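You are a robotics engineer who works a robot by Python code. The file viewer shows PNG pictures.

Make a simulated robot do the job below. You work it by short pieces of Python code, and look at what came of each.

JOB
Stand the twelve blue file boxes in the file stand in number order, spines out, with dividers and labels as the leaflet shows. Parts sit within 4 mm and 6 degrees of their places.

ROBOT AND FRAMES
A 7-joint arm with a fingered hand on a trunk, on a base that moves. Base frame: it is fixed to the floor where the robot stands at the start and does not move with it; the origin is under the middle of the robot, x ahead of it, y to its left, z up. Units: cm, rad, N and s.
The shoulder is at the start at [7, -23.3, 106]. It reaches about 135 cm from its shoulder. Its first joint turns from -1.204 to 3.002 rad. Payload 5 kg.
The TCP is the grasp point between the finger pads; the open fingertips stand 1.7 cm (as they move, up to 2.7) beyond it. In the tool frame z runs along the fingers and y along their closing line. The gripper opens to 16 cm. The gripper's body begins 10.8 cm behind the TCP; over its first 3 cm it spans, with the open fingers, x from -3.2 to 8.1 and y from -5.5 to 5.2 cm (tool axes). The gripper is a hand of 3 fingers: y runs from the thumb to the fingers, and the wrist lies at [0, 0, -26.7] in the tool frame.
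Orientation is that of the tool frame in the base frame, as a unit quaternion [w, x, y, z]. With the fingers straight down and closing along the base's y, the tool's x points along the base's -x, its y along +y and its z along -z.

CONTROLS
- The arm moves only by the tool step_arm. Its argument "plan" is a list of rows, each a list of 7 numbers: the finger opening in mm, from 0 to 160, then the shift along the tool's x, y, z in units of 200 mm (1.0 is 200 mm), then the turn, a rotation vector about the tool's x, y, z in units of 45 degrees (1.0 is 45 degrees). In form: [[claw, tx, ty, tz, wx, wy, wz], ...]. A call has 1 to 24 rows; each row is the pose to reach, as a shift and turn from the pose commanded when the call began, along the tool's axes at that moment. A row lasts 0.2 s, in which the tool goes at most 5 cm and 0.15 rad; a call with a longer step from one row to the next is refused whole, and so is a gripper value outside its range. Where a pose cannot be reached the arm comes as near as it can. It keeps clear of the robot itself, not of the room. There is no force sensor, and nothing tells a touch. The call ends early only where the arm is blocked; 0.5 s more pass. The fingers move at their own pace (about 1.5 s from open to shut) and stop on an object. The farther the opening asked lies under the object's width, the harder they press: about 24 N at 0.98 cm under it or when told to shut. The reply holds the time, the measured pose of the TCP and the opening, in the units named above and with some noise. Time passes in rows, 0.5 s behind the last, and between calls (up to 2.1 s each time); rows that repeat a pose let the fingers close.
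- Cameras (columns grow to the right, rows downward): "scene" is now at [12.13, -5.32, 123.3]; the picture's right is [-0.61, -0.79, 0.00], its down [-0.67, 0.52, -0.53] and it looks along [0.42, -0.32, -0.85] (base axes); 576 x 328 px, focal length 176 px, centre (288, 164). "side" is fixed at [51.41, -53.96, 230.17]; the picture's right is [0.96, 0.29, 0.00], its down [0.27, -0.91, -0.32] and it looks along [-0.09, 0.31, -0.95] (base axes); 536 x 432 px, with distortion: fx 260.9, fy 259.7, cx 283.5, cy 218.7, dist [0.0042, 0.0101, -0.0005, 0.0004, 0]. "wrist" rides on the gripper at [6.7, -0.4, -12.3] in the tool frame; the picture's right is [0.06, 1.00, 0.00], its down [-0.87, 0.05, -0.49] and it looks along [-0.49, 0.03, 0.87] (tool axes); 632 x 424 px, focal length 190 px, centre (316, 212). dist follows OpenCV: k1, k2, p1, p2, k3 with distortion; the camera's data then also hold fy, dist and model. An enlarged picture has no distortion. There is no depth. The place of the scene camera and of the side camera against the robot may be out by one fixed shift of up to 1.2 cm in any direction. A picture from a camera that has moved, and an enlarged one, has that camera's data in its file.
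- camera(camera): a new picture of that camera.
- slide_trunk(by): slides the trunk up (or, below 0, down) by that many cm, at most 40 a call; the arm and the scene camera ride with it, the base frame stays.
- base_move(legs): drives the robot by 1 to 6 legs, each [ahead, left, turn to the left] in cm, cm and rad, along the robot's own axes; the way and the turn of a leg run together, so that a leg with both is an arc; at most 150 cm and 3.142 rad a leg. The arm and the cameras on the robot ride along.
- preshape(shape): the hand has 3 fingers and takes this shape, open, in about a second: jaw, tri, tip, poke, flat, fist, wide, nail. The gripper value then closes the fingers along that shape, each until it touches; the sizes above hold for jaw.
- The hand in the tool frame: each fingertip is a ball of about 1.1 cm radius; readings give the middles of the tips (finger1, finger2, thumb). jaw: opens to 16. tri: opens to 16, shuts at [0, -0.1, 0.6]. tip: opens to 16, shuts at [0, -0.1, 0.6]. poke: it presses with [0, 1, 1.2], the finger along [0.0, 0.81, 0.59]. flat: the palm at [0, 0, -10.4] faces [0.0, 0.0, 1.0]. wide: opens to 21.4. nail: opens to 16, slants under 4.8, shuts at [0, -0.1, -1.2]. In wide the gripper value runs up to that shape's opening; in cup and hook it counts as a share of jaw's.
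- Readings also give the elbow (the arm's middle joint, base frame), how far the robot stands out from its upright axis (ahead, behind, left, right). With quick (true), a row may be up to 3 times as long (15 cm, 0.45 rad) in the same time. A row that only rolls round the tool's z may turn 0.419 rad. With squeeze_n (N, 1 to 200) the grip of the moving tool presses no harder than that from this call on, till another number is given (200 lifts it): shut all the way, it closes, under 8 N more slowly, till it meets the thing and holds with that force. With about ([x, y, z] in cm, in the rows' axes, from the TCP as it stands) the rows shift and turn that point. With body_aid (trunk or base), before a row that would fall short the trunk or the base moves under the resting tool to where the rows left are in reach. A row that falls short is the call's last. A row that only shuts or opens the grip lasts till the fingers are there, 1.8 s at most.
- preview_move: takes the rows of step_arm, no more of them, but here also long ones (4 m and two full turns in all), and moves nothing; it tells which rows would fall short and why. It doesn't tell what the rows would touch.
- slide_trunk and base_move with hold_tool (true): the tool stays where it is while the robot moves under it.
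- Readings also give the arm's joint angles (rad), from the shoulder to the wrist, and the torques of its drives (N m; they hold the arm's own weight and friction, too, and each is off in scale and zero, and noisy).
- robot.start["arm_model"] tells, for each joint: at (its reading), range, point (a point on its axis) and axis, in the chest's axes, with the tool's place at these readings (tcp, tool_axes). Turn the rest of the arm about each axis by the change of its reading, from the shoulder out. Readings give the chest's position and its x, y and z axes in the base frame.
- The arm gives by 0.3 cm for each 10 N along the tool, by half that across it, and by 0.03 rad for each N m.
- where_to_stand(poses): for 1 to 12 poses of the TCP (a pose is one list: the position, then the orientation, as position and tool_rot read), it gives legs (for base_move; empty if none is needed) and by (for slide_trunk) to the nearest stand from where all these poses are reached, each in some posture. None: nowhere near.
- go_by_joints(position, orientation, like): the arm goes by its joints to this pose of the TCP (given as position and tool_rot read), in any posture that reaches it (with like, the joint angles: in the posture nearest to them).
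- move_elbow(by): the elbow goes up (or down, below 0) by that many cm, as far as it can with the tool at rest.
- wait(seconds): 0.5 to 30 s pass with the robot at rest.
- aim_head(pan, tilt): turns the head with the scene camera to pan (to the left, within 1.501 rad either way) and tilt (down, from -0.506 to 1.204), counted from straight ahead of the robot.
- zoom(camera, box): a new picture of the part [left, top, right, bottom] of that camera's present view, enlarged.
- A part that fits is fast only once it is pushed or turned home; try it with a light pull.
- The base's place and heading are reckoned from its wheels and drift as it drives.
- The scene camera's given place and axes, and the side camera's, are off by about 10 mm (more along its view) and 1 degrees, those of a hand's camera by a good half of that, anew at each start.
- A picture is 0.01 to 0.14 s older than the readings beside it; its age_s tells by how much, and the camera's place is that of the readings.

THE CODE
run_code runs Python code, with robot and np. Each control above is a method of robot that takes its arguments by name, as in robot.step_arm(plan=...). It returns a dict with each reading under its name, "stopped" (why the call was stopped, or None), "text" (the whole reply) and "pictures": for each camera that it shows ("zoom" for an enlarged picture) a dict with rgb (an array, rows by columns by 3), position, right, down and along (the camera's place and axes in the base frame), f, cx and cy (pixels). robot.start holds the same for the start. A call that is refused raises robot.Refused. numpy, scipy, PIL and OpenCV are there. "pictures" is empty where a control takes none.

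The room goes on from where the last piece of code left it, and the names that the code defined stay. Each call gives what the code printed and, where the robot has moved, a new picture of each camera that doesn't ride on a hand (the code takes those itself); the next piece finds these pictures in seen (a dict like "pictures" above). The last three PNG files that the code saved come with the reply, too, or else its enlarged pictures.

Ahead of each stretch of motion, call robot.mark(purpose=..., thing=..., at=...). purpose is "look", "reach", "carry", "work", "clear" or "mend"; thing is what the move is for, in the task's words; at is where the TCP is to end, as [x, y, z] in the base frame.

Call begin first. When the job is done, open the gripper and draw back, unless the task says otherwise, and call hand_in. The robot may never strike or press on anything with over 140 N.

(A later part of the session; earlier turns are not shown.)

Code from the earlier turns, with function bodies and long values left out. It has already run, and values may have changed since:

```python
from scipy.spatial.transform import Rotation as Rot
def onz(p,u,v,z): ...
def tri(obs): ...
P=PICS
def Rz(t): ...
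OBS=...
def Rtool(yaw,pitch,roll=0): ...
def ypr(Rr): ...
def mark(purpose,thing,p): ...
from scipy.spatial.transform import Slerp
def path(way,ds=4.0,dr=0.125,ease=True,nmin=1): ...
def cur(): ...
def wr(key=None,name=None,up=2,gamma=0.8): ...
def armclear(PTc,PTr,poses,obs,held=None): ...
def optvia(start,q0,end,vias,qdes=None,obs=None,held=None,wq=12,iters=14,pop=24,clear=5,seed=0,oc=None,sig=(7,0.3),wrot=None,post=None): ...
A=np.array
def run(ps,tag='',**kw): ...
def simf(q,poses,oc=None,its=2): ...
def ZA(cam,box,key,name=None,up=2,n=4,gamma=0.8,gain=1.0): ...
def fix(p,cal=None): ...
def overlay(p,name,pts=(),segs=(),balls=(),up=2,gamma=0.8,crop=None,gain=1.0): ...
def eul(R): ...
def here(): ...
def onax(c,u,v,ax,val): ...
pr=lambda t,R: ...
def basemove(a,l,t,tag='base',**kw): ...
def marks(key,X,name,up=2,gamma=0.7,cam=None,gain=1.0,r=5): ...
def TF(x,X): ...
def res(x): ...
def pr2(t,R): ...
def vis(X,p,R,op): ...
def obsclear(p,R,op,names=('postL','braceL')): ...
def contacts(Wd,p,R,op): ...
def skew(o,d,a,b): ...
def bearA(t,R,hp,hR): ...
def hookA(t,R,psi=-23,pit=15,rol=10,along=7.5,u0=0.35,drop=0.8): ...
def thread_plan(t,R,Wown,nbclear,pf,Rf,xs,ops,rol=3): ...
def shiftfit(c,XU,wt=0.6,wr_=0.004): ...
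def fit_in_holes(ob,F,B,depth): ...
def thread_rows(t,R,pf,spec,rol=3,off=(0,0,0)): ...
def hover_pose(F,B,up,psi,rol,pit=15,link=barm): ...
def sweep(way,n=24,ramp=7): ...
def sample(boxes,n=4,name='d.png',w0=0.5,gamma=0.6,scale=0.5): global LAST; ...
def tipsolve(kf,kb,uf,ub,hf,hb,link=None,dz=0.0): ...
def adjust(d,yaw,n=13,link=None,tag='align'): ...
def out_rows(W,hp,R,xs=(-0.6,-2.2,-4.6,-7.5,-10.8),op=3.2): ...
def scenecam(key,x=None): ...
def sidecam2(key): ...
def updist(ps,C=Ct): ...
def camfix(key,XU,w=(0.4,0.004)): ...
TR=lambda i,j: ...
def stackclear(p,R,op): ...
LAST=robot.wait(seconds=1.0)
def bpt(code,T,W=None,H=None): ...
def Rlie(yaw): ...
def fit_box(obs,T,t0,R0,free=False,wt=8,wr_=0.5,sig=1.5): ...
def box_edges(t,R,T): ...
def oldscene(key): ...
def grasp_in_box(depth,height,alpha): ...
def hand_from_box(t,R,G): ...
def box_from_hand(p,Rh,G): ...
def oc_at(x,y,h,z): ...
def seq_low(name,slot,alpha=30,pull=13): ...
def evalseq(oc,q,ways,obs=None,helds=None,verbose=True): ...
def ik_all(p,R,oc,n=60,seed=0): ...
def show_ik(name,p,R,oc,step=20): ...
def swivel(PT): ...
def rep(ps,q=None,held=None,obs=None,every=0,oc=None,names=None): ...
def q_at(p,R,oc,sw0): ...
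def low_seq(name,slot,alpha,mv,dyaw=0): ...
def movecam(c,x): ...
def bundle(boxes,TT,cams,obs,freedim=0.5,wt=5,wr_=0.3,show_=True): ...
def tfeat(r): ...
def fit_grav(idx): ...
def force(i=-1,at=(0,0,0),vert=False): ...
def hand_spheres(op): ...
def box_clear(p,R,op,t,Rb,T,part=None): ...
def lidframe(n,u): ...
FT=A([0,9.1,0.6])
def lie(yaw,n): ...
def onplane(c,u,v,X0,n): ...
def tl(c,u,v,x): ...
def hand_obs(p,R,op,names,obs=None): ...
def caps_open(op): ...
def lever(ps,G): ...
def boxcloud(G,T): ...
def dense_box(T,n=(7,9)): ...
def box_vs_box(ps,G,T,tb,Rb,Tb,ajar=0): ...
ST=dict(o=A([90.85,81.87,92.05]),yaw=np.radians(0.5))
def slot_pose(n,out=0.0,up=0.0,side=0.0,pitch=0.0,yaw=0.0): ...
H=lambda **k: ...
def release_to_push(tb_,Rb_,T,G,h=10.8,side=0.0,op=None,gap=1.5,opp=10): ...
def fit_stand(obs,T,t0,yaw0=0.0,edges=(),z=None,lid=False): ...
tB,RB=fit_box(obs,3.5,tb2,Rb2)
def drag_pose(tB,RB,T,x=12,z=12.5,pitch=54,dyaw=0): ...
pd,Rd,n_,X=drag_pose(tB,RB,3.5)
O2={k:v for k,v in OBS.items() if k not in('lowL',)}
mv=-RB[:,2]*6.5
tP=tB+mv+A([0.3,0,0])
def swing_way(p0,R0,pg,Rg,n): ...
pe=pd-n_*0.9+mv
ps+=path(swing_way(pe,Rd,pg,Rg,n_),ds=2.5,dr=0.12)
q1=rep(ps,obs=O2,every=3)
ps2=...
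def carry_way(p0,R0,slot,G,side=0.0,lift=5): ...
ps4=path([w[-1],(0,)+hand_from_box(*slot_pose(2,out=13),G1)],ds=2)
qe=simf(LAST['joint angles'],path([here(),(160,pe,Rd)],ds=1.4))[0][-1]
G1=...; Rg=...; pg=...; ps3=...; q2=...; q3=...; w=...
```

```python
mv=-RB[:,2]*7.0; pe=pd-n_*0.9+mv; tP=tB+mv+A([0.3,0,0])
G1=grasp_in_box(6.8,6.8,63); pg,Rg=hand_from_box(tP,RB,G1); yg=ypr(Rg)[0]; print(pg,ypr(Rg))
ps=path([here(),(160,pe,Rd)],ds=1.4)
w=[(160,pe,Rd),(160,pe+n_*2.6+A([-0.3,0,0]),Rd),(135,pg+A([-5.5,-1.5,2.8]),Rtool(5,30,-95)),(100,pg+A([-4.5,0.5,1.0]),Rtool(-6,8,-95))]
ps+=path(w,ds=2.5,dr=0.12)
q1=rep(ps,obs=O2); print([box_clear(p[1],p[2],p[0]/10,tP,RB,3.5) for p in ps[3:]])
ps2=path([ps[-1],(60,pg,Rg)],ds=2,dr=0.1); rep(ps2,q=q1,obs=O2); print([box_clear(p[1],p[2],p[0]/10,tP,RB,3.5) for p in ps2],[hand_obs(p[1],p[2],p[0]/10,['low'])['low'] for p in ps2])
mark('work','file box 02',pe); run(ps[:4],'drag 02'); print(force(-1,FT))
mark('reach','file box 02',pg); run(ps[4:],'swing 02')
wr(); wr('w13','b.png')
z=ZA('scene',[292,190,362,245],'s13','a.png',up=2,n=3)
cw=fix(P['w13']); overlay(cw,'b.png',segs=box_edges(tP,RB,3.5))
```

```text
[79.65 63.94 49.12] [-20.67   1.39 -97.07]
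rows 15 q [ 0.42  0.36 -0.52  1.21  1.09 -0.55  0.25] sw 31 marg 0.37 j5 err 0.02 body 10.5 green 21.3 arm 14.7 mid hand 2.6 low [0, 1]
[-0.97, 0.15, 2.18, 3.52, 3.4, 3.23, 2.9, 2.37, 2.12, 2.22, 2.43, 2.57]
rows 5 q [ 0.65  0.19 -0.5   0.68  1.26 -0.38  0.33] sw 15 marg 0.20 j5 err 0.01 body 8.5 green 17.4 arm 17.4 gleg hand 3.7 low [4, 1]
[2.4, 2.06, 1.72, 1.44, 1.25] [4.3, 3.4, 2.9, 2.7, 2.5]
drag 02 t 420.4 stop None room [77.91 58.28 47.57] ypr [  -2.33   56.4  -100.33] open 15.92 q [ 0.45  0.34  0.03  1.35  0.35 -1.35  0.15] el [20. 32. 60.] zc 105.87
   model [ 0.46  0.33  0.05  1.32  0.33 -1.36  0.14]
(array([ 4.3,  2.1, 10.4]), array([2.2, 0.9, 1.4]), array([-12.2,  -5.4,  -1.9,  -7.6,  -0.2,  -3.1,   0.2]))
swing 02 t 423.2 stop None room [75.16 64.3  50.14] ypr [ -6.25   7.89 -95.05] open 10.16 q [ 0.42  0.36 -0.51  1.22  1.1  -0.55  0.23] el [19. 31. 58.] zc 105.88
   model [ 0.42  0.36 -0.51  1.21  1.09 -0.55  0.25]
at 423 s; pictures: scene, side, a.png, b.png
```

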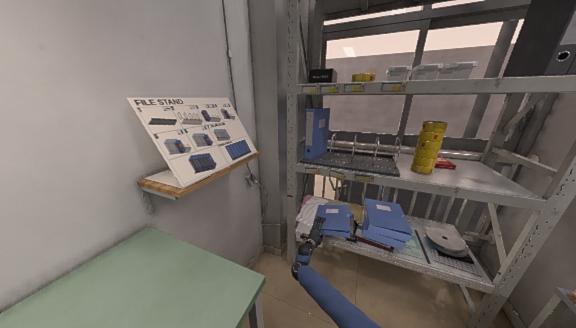

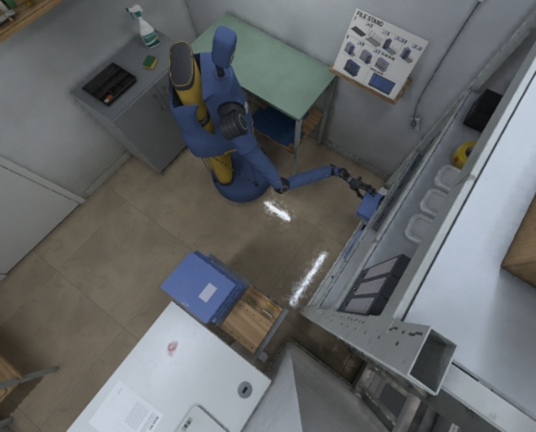

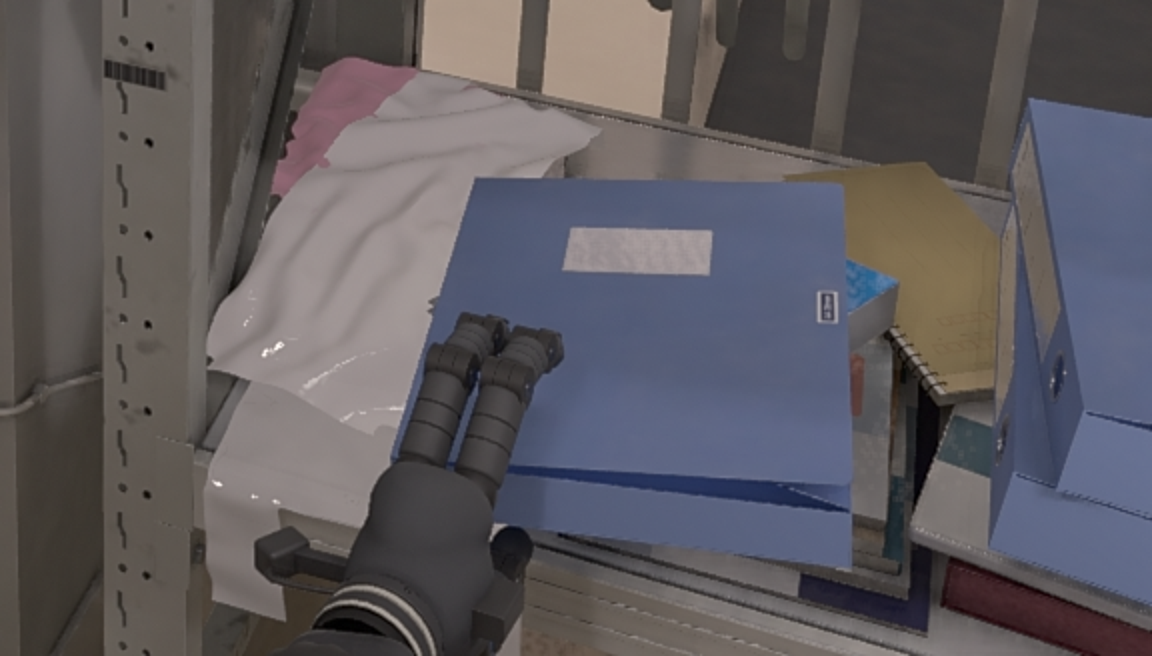

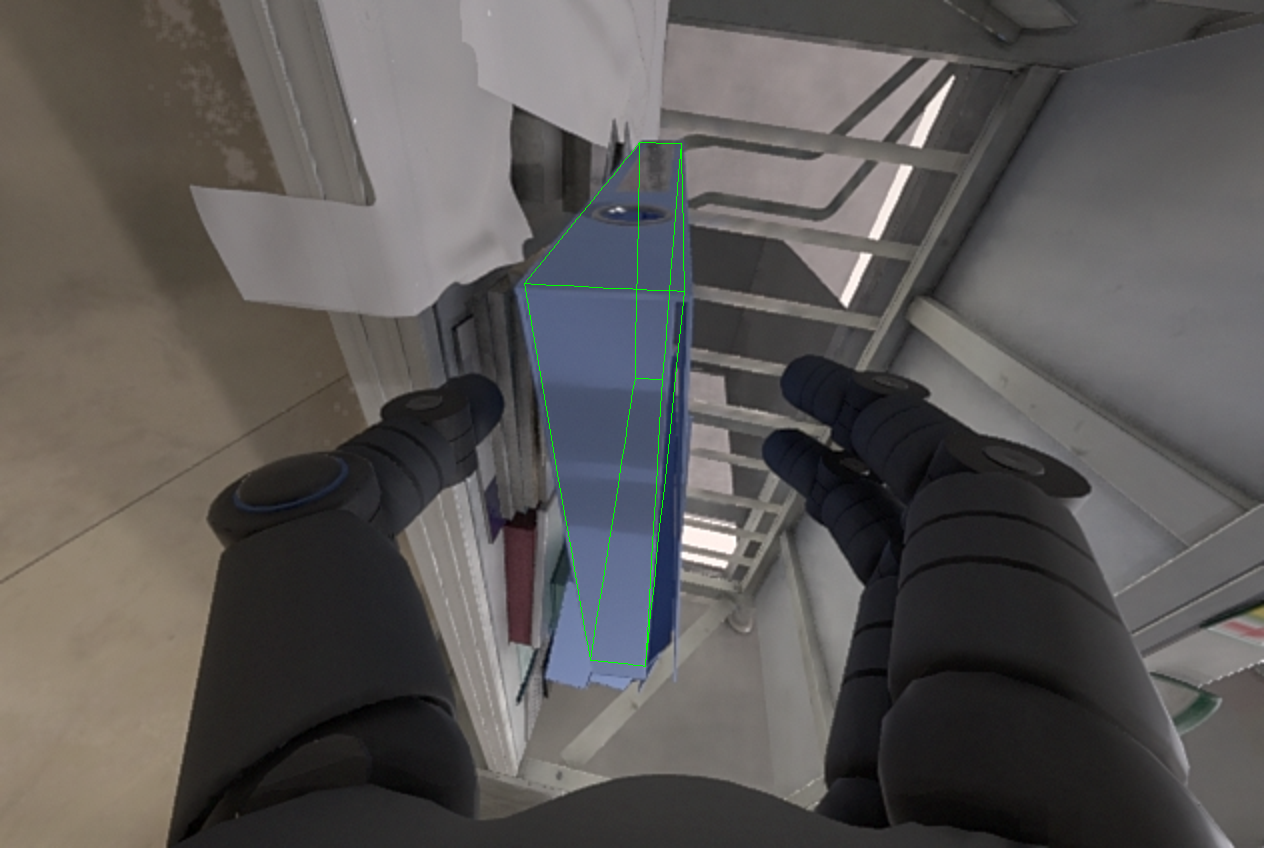

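```python
cs=scenecam('s13')
obs=[(cw,'sbd',514,289),(cw,'scd',691,299),(cw,'sct',683,144),(cw,'sbt',640,142),(cw,'ocd',648,669),(cs,'sct',475,177),(cs,'obd',851,566),(cs,'ocd',851,511)]
t1,R1=fit_box(obs,3.5,tP,RB); _=fit_box(obs,3.5,tP,RB,free=True)
G1=grasp_in_box(6.8,6.7,63); pg,Rg=hand_from_box(t1,R1,G1); print(pg,ypr(Rg))
print('pile',tri([(scenecam('s11'),524/2,515/2),(cw,489/2,292/2)]) if 0 else '')
ps=path([here(),(58,pg,Rg)],ds=2,dr=0.1); rep(ps,obs=O2); print([box_clear(p[1],p[2],p[0]/10,t1,R1,3.5) for p in ps])
ps+=[(0,pg,Rg)]
mark('reach','file box 02',pg); run(ps,'pinch 02'); print(LAST['fingertips'],force(-1))
wr(); wr('w14','b.png')
z=ZA('scene',[292,190,362,245],'s14','a.png',up=2,n=3)
```

```text
t [71.59 69.93 49.05] len yaw 6.3 len slope -4.7 width slope 5.1 dims [ 0. -0.  0.] res 4.1
t [71.74 69.91 49.02] len yaw 6.3 len slope -4.4 width slope 5.0 dims [ 0.16 -1.06  0.19] res 4.0
[79.02 63.93 49.11] [-20.63   1.91 -96.71]
pile 
rows 5 q [ 0.63  0.19 -0.49  0.72  1.27 -0.38  0.31] sw 15 marg 0.20 j5 err 0.01 body 8.4 green 17.4 arm 17.4 gleg hand 3.7 low [4, 1]
[2.36, 2.0, 1.64, 1.35, 1.15]
pinch 02 t 426.4 stop None room [79.18 63.76 49.18] ypr [-20.9    1.84 -96.67] open 3.5 q [ 0.62  0.2  -0.49  0.74  1.28 -0.38  0.29] el [20. 44. 63.] zc 105.87
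   model [ 0.63  0.19 -0.49  0.72  1.27 -0.38  0.31]
[[1.55, 2.83, 0.52], [-1.55, 2.99, 0.49], [-0.07, -2.21, 0.39]] (array([-0.2, -0.6, -0.7]), array([1.8, 0.8, 0.8]), array([ 0.8,  0.3, -0. ,  1.8, -0.1,  0.1,  0.3]))
at 426 s; pictures: scene, side, b.png, a.png
```

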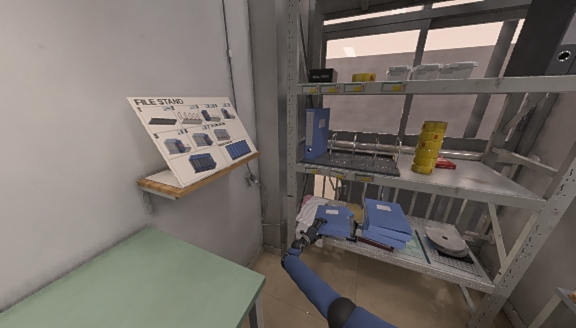

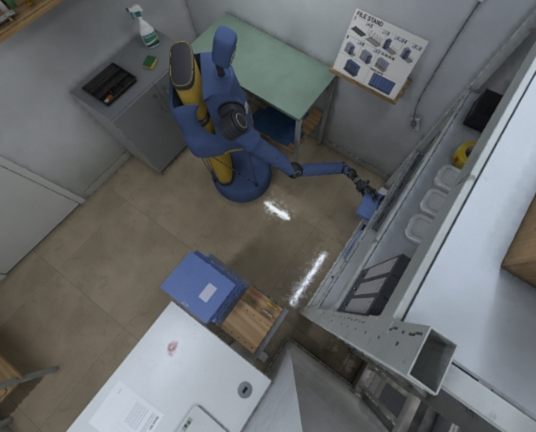

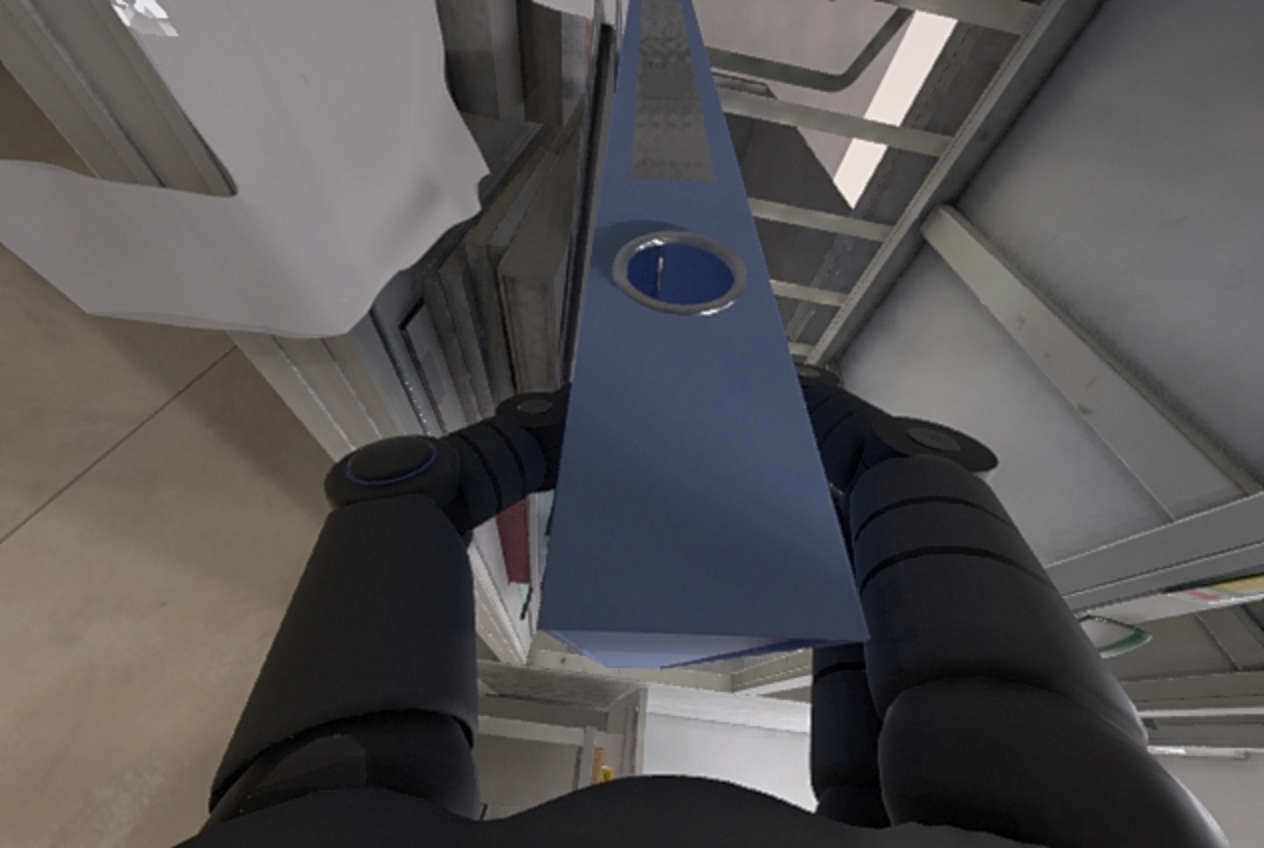

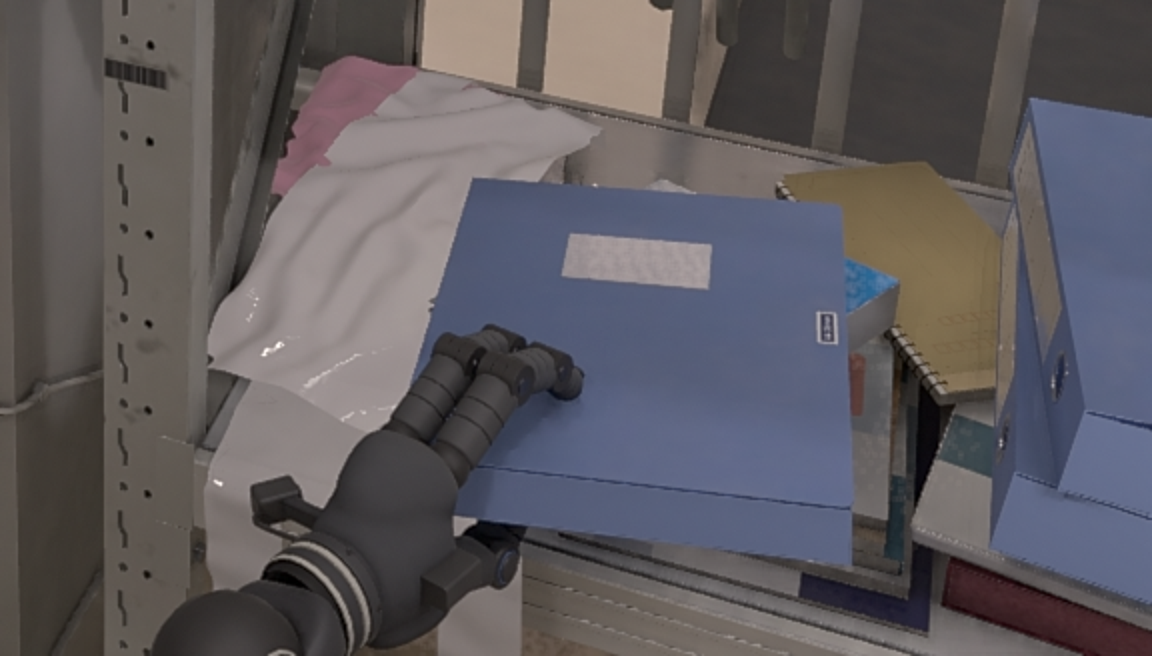

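```python
cs=scenecam('s14'); cw=fix(P['w14'])
obs=[(cw,'scd',871,641),(cw,'sbd',537,627),(cw,'obd',608,666),(cw,'ocd',661,668),(cs,'sct',472,178),(cs,'oct',841,204),(cs,'obd',851,563),(cs,'ocd',851,508)]
t2,R2=fit_box(obs,3.5,t1,R1)
hp,hR=cur(); G=((hp-t2)@R2,R2.T@hR); print('G',G[0], ypr(G[1])); held=boxcloud(G,3.5)
O2={k:v for k,v in OBS.items() if k!='lowL'}; O2['pile']=([83,44,41],[110,66,47])
g0,p0,R0=here()
p1,R1_=hand_from_box(*slot_pose(2,out=31,up=3,side=-1.2),G)
st=[here(),(0,p0+A([-1.0,-0.3,2.5]),Rtool(-20,0,-96)),(0,p0+A([-6,-2.5,6.5]),Rtool(-13,-4,-93))]
V,c=optvia(st,LAST['joint angles'],[(0,p1,R1_)],[(0,A([59.5,58,60]),Rtool(-2,-17,-64)),(0,A([49,66,72]),Rtool(9,-51,-32))],obs={k:v for k,v in O2.items() if k!='pile'},held=held,clear=4,post=lambda ps,Qs:1.5*max(0,lever(ps,G).max()-6.2),iters=10,qdes=A([0.5,0.2,-0.25,1.45,0.8,0.6,1.4]),wq=5)
print(c,[(v[1].round(0),ypr(v[2]).round(0)) for v in V])
w=st+V+[(0,p1,R1_)]
ps=path(w,ds=3.5,dr=0.135); rep(ps,held=held,obs=O2,every=3,names=['mid','postL','low','lowR','b1']); print(lever(ps,G).round(1))
print([round(float(armclear(*simf(LAST['joint angles'],[p])[2:],[p],{'pile':O2['pile']},held)[2][0]),1) for p in ps[:10]])
```

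```text
t [70.94 69.9  49.49] len yaw 6.3 len slope -5.2 width slope 5.8 dims [ 0. -0.  0.] res 4.3
G [7.01 0.34 7.51] [ -0.28 -62.61   1.18]
36.292487754841474 [(array([64., 63., 59.]), array([  7., -21., -61.])), (array([47., 68., 73.]), array([ 22., -42., -44.]))]
rows 27 q [ 0.6   0.39 -0.48  1.48  1.09  0.44  1.58] sw 29 marg 0.14 j5 err 0.02 body 8.5 green 8.9 arm 8.9 gleg hand 1.1 pile [0, 29]
    {'mid': 4.0, 'postL': 5.5, 'low': 5.4, 'lowR': 5.7, 'b1': 6.7}
    [78. 64. 51.] [-20.   1. -96.] [ 0.61  0.21 -0.5   0.79  1.29 -0.38  0.27] [20. 43. 62.] 17
    [72. 61. 56.] [-10.  -5. -89.] [ 0.39  0.36 -0.55  1.26  1.3  -0.36  0.26] [18. 30. 58.] 31
    [67. 62. 57.] [  0. -14. -72.] [ 0.28  0.42 -0.57  1.39  1.22 -0.18  0.61] [16. 23. 57.] 36
    [62. 63. 60.] [  9. -24. -58.] [ 0.2   0.45 -0.6   1.45  1.21  0.04  0.92] [14. 19. 56.] 39
    [53. 65. 65.] [ 15. -32. -51.] [ 0.15  0.47 -0.65  1.61  1.22  0.18  0.99] [12. 17. 56.] 40
    [47. 68. 73.] [ 22. -42. -44.] [ 0.16  0.49 -0.68  1.72  1.2   0.31  1.08] [13. 16. 56.] 41
    [49. 70. 83.] [ 18. -51. -31.] [ 0.26  0.46 -0.64  1.73  1.18  0.37  1.2 ] [16. 21. 57.] 37
    [53. 72. 92.] [ 12. -57. -18.] [ 0.39  0.43 -0.59  1.68  1.14  0.4   1.35] [20. 27. 59.] 34
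    [ 60.  73. 100.] [  4. -61.  -4.] [ 0.54  0.4  -0.52  1.55  1.1   0.42  1.51] [24. 32. 62.] 30
[1.2 1.  0.7 0.1 1.  2.  2.8 3.6 4.3 4.8 5.  5.2 5.4 5.4 5.5 5.5 5.6 5.7 5.7 5.6 5.6 5.5 5.4 5.3 5.1 5.  5. ]
[1.1, 4.5, 7.2, 9.2, 9.2, 8.9, 8.8, 9.0, 9.6, 11.8]
at 426 s; pictures: none, as the robot has not moved
```

```python
ps=path(w,ds=3.8,dr=0.135); print(len(ps))
mark('carry','file box 02',hand_from_box(*slot_pose(2,out=13),G)[0])
run(ps,'carry 02'); print(LAST['fingertips'],force(-1,vert=True))
wr(); wr('w15','b.png')
z=ZA('scene',[270,95,390,185],'s15','a.png',up=2,n=3)
z=ZA('wrist',[260,280,420,380],'z1','c.png',up=2,n=3,gamma=0.7)
```

```text
25
carry 02 t 432.3 stop None room [ 61.56  72.8  101.69] ypr [  1.49 -61.85  -0.92] open 3.26 q [ 0.53  0.32 -0.36  1.55  0.95  0.49  1.47] el [22. 36. 61.] zc 105.87
carry 02 t 433.0 stop None room [ 62.52  72.99 102.66] ypr [  0.56 -62.94   0.76] open 3.26 q [ 0.55  0.31 -0.35  1.52  0.94  0.51  1.5 ] el [22. 37. 62.] zc 105.87
   model [ 0.6   0.39 -0.49  1.48  1.09  0.44  1.58]
[[1.52, 2.75, 0.44], [-1.48, 2.85, 0.58], [0.02, -2.23, 0.43]] (array([-1.8]), array([1.1]), array([ 2.7, -1. ,  2. , -0.1, -0.2,  0.2, -0.1]))
at 433 s; pictures: scene, side, b.png, a.png, c.png
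```

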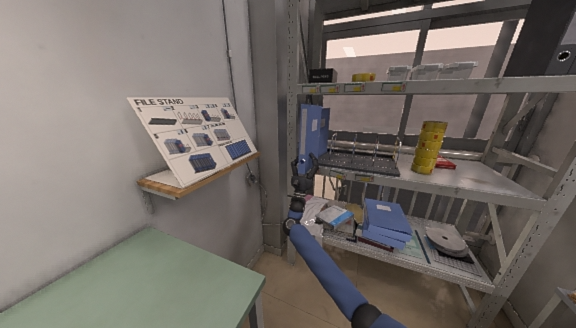

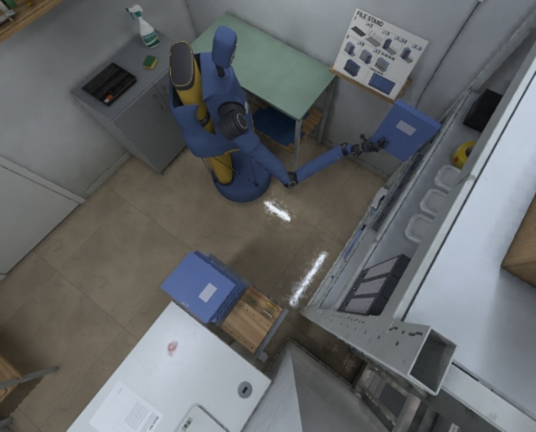

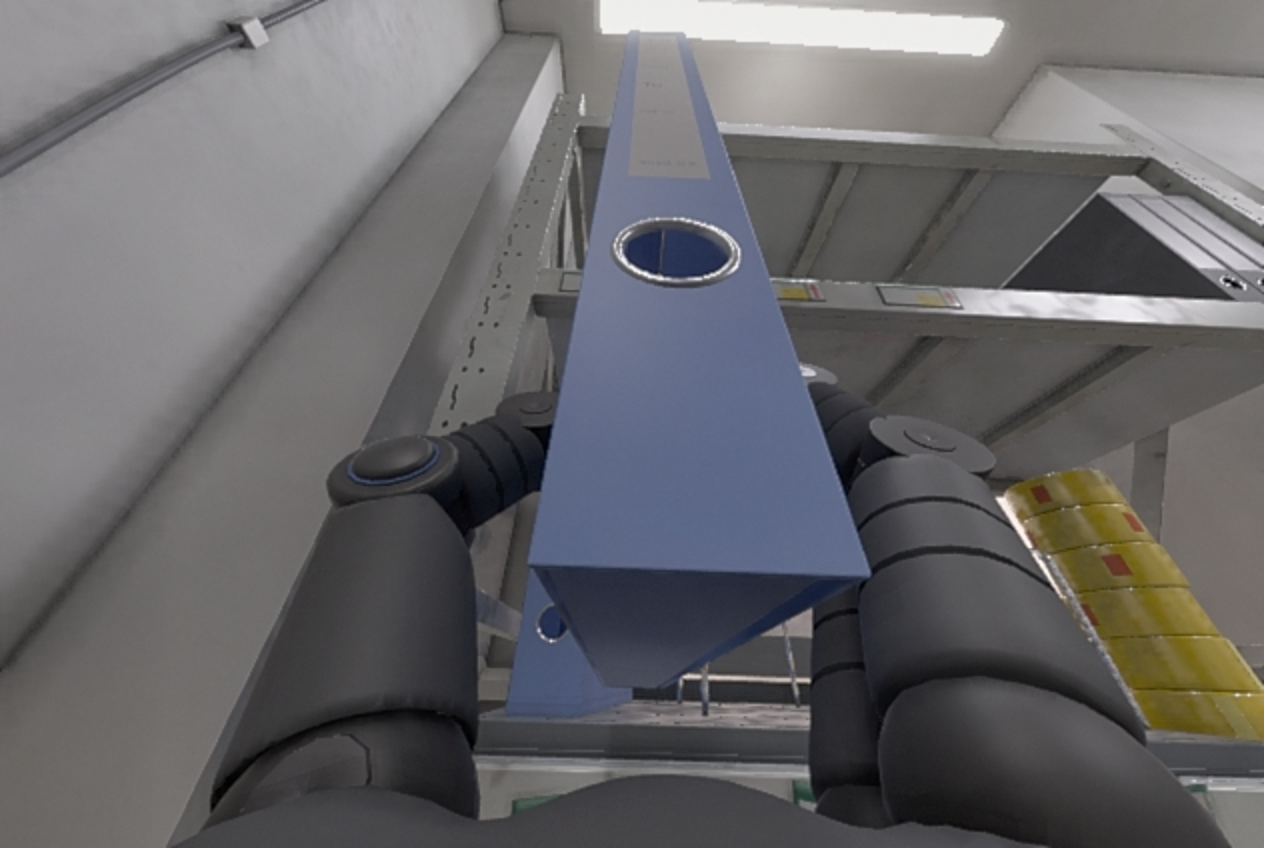

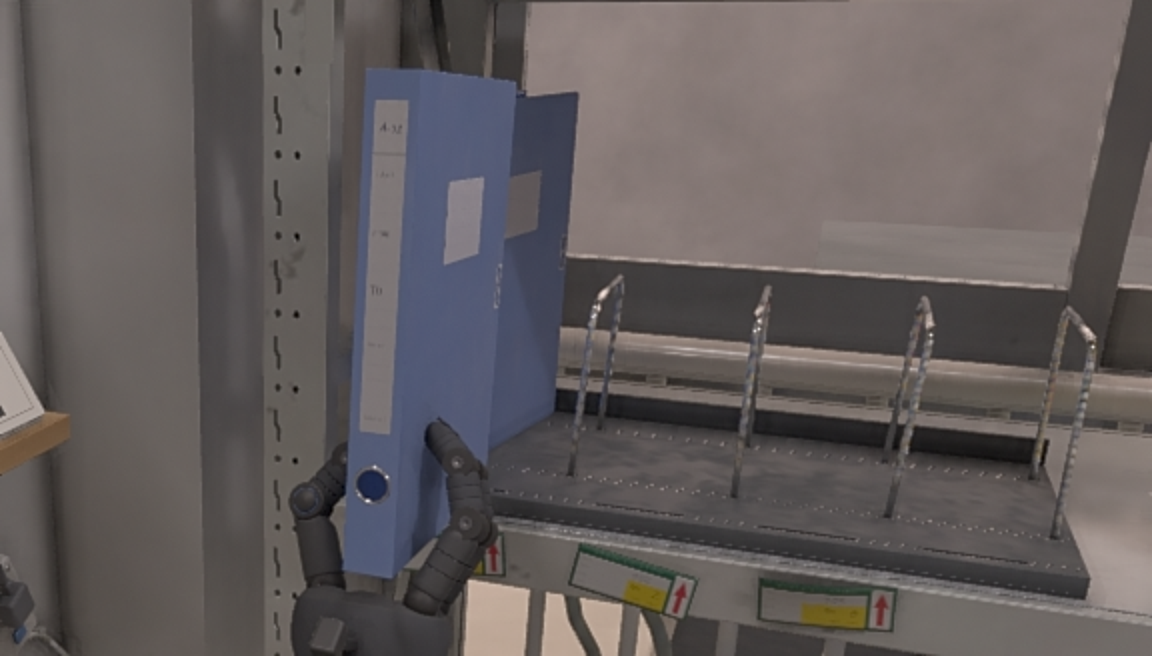

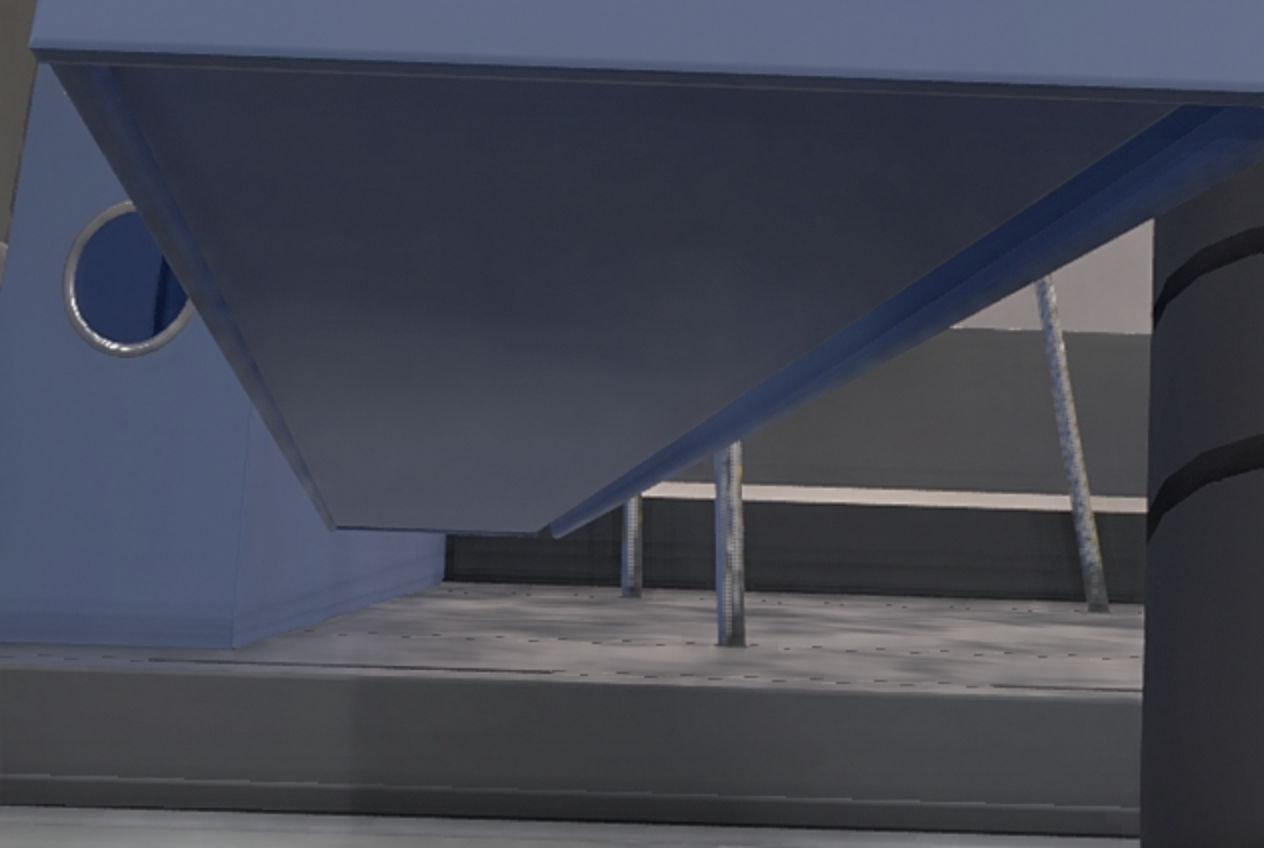

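```python
cw=fix(P['w15']); cz=fix(P['z1']); hp,hR=cur(); tt,Rt=box_from_hand(hp,hR,G)
obs=[(cw,'scd',871,578),(cw,'sbd',529,565),(cw,'sbt',628,32),(cw,'sct',684,33),(cz,'obd',333,529),(cz,'ocd',557,539)]
t3,R3=fit_box(obs,3.5,tt,Rt); G=((hp-t3)@R3,R3.T@hR); print('G',G[0], ypr(G[1]),eul(R3))
def st(X): return ((A(X)-ST['o'])@Rz(ST['yaw'])).round(2)
for nm,(u,v,e) in dict(b1=(234,648,86.4),lid=(443,580,110.1),H2f=(731,645,90.98),H2b=(631,597,105.98),H3b=(1098,611,106.1)).items(): print(nm,st(onax(cz,u/2,v/2,0,e)))
```

```text
t [55.1  72.66 95.67] len yaw 1.4 len slope 86.4 width slope -3.6 dims [ 0.  0. -0.] res 1.3
G [6.98 0.32 7.44] [  0.48 -66.49   0.9 ] [-0.05  3.55 -0.09]
b1 [-4.5  -5.5   0.12]
lid [ 19.16 -10.25   0.29]
H2f [ -0.01 -15.7    0.12]
H2b [ 14.99 -15.67   0.2 ]
H3b [ 14.99 -29.61   0.24]
at 433 s; pictures: none, as the robot has not moved
```

```python
H=lambda **k:(0,)+hand_from_box(*slot_pose(2,**k),G)
w=[here(),H(out=23,side=-0.9,up=2.3,pitch=2.5),H(out=17,side=-0.6,up=1.6,pitch=2),H(out=13.3,side=0.1,up=1.0,pitch=1.5),H(out=12.8,side=0.2,up=0.5,pitch=1.2)]
ps=path(w,ds=2.0)+[H(out=12.8,side=0.2,up=0.12,pitch=1.0)]
OBS['mid']=([80.3,-35,84],[125,88,90.2]); O2['mid']=OBS['mid']
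rep(ps,held=None,obs=O2); print(hand_obs(ps[-1][1],ps[-1][2],5,['mid','tray','postL','b1']), ps[-1][1], ypr(ps[-1][2]))
```

```text
rows 12 q [ 0.85  0.22 -0.16  0.83  0.88  0.89  1.81] sw 5 marg 0.53 j5 err 0.00 body 10.3 green 17.2 arm 8.0 mid hand -0.5 mid [11, 4]
{'mid': -0.3, 'tray': 1.9, 'postL': 3.2, 'b1': 2.6} [80.88 74.31 99.49] [  0.96 -65.49   0.92]
at 433 s; pictures: none, as the robot has not moved
```

```python
w=[here(),H(out=23,side=-0.9,up=2.6,pitch=3.5),H(out=17,side=-0.6,up=2.2,pitch=3.5),H(out=13.9,side=0.1,up=1.8,pitch=3.5),H(out=13.6,side=0.2,up=1.1,pitch=3.5)]
ps=path(w,ds=2.0)+[H(out=13.6,side=0.2,up=0.5,pitch=3.5)]
rep(ps,held=None,obs=O2); print(hand_obs(ps[-1][1],ps[-1][2],5,['mid','tray','postL','b1']), ps[-1][1], ypr(ps[-1][2]))
mark('carry','file box 02',ps[-1][1])
run(ps,'set 02'); print(force(-1))
wr(); wr('w16','b.png')
z=ZA('scene',[270,95,390,185],'s16','a.png',up=2,n=3)
```

```text
rows 12 q [ 0.81  0.24 -0.19  0.91  0.88  0.79  1.78] sw 8 marg 0.53 j5 err 0.00 body 10.3 green 18.1 arm 8.7 mid hand 0.5 mid [10, 4]
{'mid': 0.9, 'tray': 2.5, 'postL': 3.5, 'b1': 3.1} [80.39 74.3  99.55] [  0.92 -62.99   0.96]
set 02 t 435.8 stop None room [80.31 74.25 99.49] ypr [  0.55 -63.18   0.91] open 3.29 q [ 0.81  0.24 -0.19  0.93  0.88  0.79  1.76] el [28. 46. 71.] zc 105.71
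   model [ 0.81  0.24 -0.19  0.91  0.88  0.79  1.78]
(array([-1.6, -2.6, -2.2]), array([1.2, 0.9, 1.2]), array([ 2.3, -1.4,  0. ,  0.7, -0.7,  0. ,  0.3]))
at 436 s; pictures: scene, side, b.png, a.png
```

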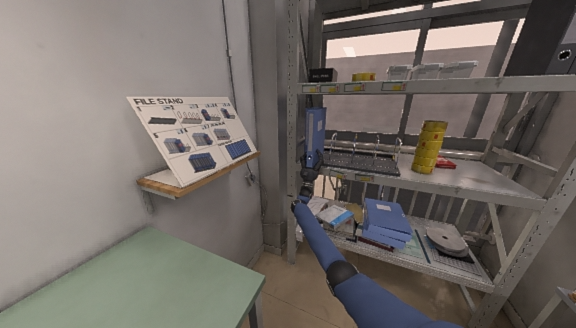

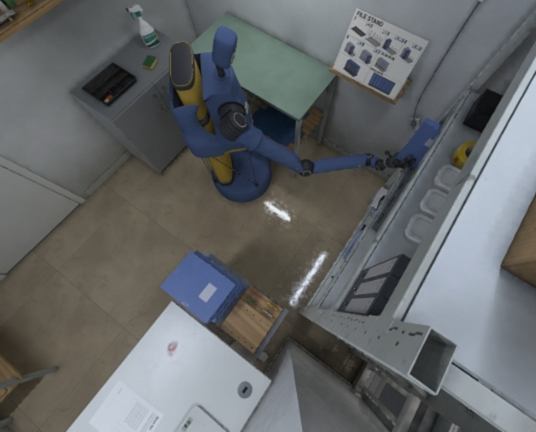

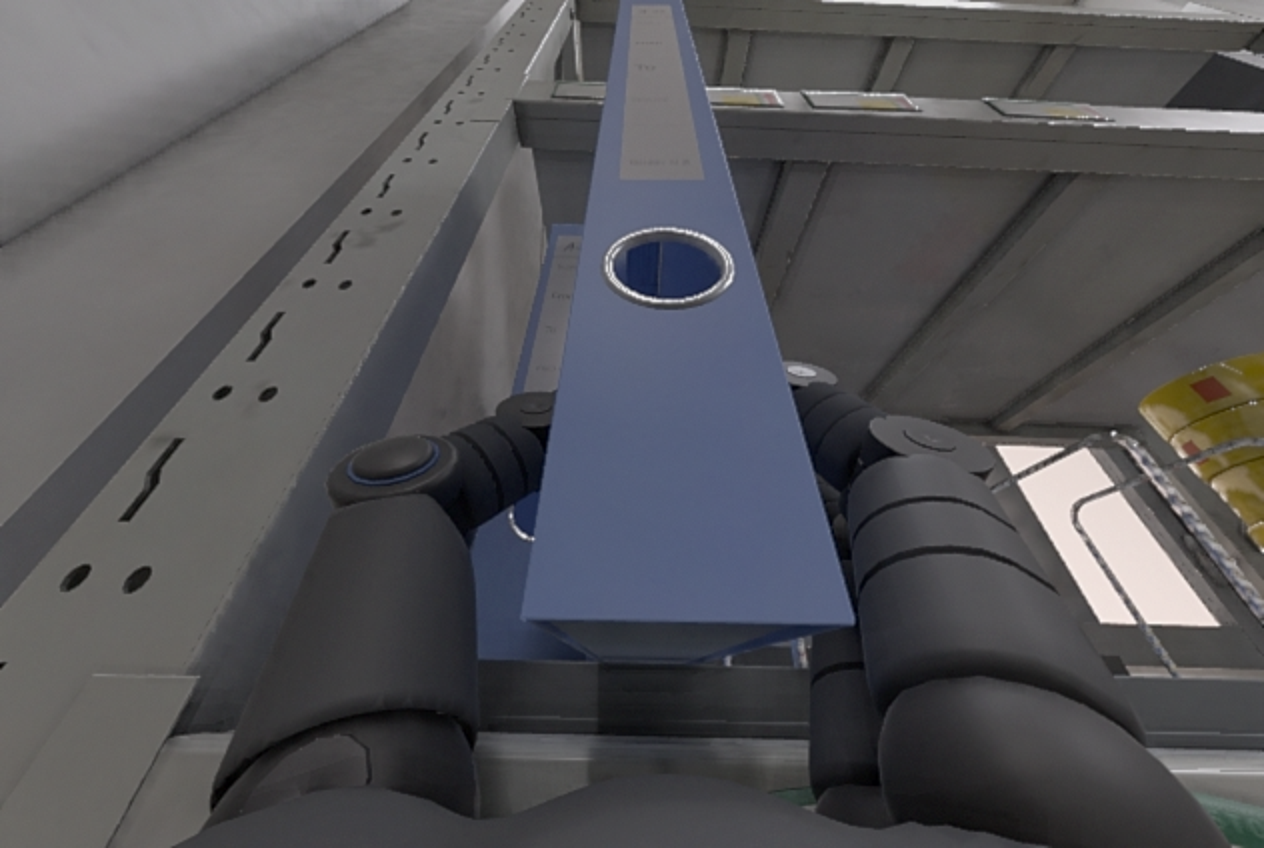

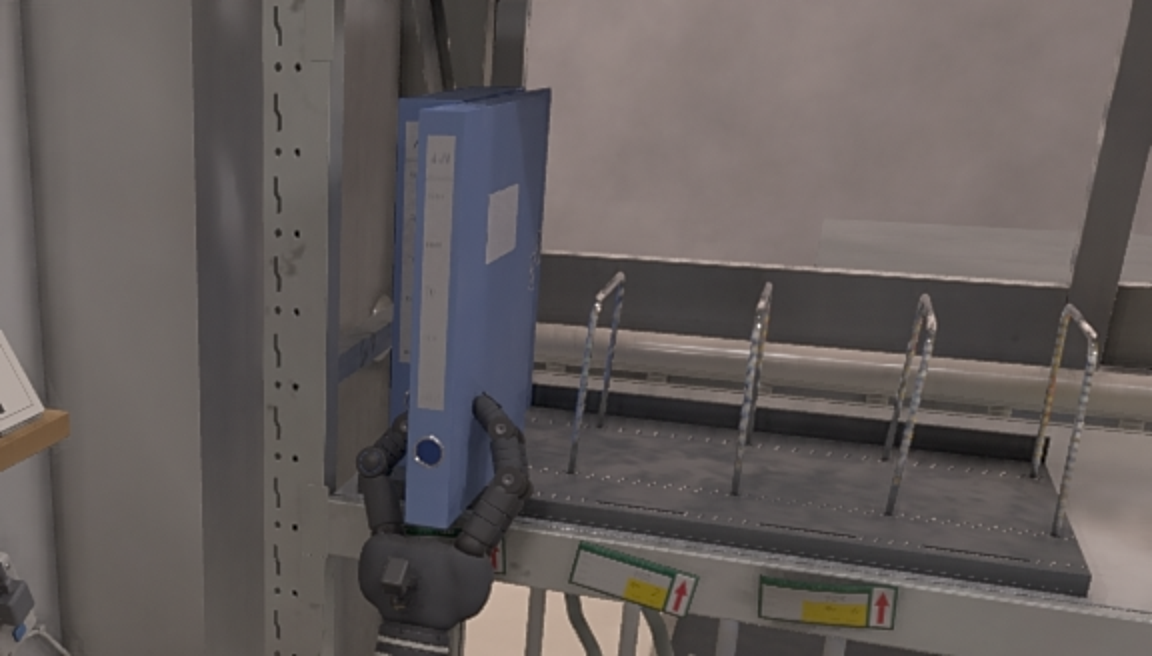

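```python
cw=fix(P['w16']); hp,hR=cur()
t4,R4=fit_stand([(cw,'sbd',521,618),(cw,'scd',855,625)],3.5,A([73.3,74]),0.5,edges=[(cw,'sb',621,2),(cw,'sc',681,2)])
G=((hp-t4)@R4,R4.T@hR); print(G[0],ypr(G[1]))
ps=release_to_push(t4,R4,3.5,G,side=0.6,op=70,opp=4,gap=2.0)
rep(ps,obs=O2); print([box_clear(p[1],p[2],p[0]/10,t4,R4,3.5) for p in ps], [round(p[0]) for p in ps])
mark('reach','file box 02',ps[-1][1])
run(ps,'release 02')
wr(); wr('w17','b.png')
z=ZA('scene',[280,100,380,175],'s17','a.png',up=2,n=3)
```

```text
stand fit [73.33 74.1  -2.93  0.  ] res [-1.1  0.  -0.8  1.6 -4.6 -5.7 -1.   0. ]
[6.96 0.51 7.44] [  3.48 -63.18   0.91]
rows 12 q [ 0.78  0.01 -0.15  1.71  1.2  -0.57  0.81] sw -2 marg 0.26 j5 err 0.04 body 6.8 green 8.2 arm 6.9 ledge hand 0.5 mid [0, 4]
[0.74, 0.78, 1.3, 1.63, 1.55, 1.75, 1.62, 1.7, 1.99, 2.14, 2.04, 1.93] [64, 70, 70, 70, 70, 70, 55, 34, 13, 4, 4, 4]
release 02 t 439.5 stop None room [ 69.78  74.78 102.85] ypr [-3.11 -0.33 -0.02] open 1.3 q [ 0.77  0.   -0.15  1.72  1.2  -0.55  0.81] el [18. 56. 68.] zc 105.88
   model [ 0.78  0.01 -0.15  1.71  1.2  -0.57  0.81]
at 440 s; pictures: scene, side, b.png, a.png
```

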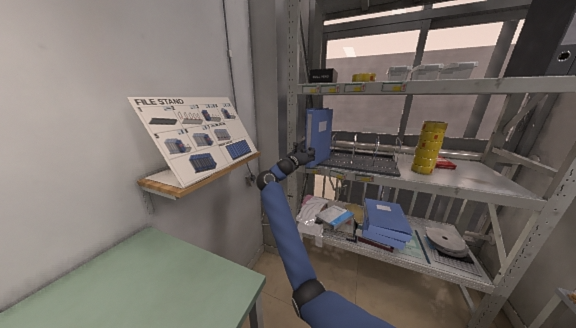

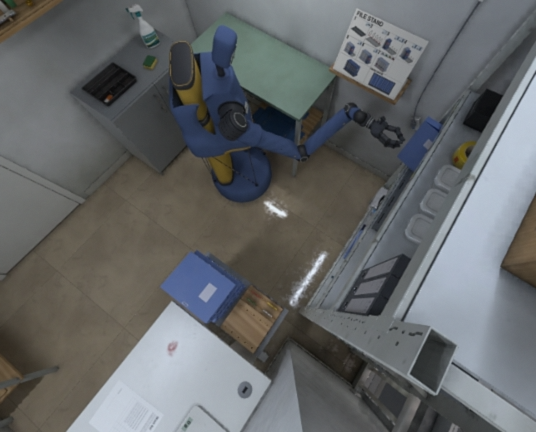

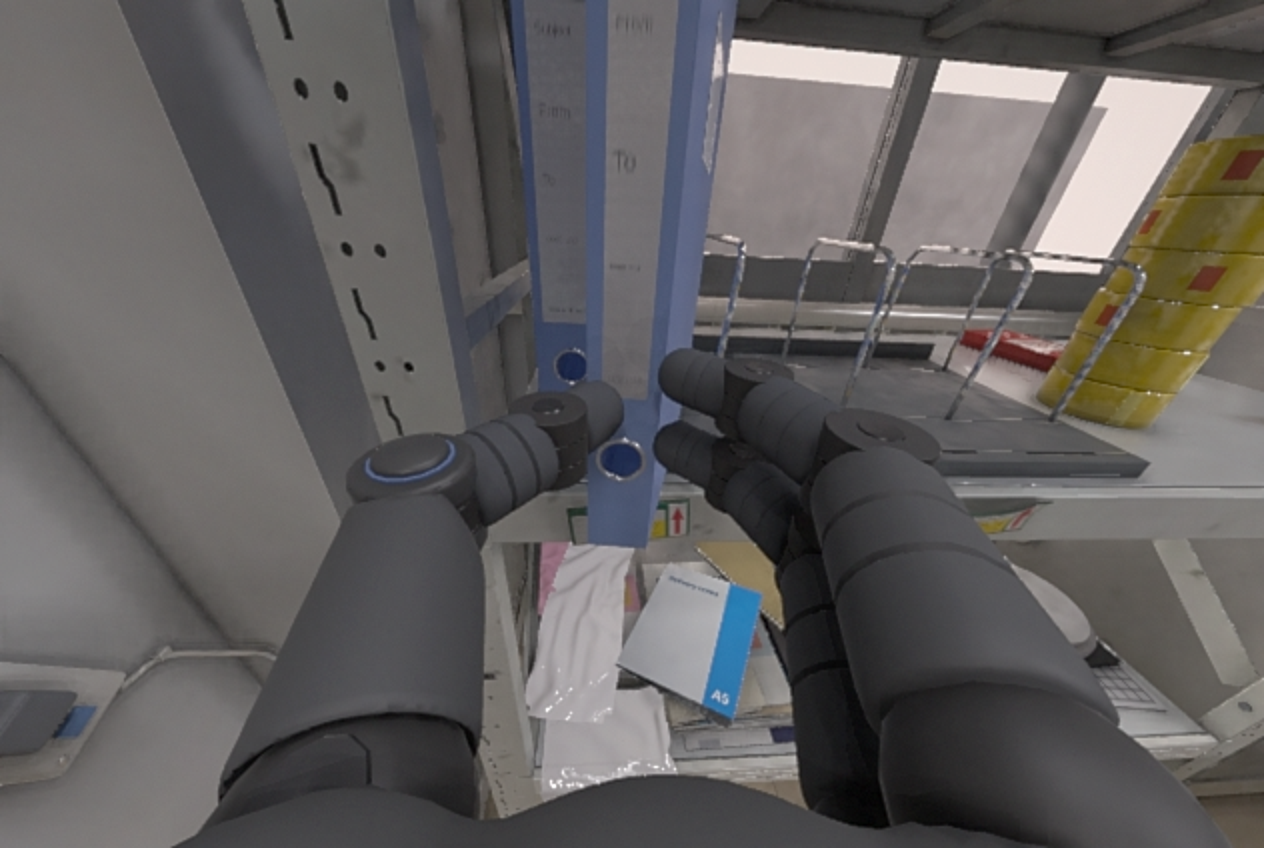

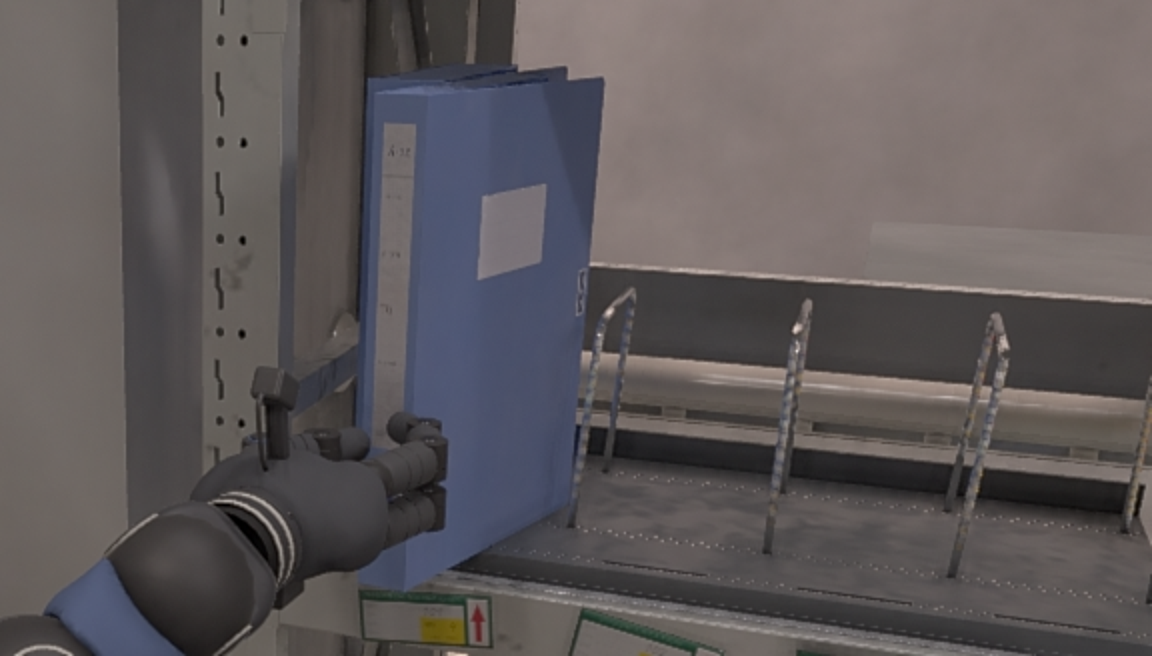

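```python
cw=fix(P['w17']); cs=scenecam('s17')
t5,R5=fit_stand([(cw,'sbd',588,543),(cw,'scd',645,547)],3.5,t4,-5,edges=[(cw,'sb',585,5),(cw,'sc',699,5),(cw,'l',736,30)]); print(st(t5))
_=fit_stand([(cs,'sbt',375,92),(cs,'sct',429,96),(cs,'scd',405,591),(cs,'lt',605,77),(cs,'ld',571,506),(cs,'oct',556,80)],3.5,t4,-5); print(st(_[0]))
print('lid edge',st(onz(cs,571/2,506/2,92.05)),'H2 foot',st(onz(cs,572/2,527/2,92.05)),st(onz(cs,607/2,472/2,92.05)))
z=ZA('scene',[312,102,336,126],'z2','a.png',up=2,n=3)
z=ZA('side',[405,95,465,175],'z3','b.png',up=2,n=3)
```

```text
stand fit [73.76 75.28 -5.09 10.79] res [-2.2 -0.5 -0.4 -0.3  0.1 -1.5  0.  -0.   0.1]
[-17.14  -6.44   0.  ]
stand fit [73.   74.51 -5.52  9.  ] res [-0.5  3.6 -0.7  1.6  0.6  1.5  1.3  0.6 -0.8 -3.2  0.2 -4.1 -0.2  0.1]
[-17.91  -7.2    0.  ]
lid edge [  4.32 -15.38   0.  ] H2 foot [ -0.54 -16.45   0.  ] [ 14.3  -16.31   0.  ]
at 440 s; pictures: a.png, b.png
```

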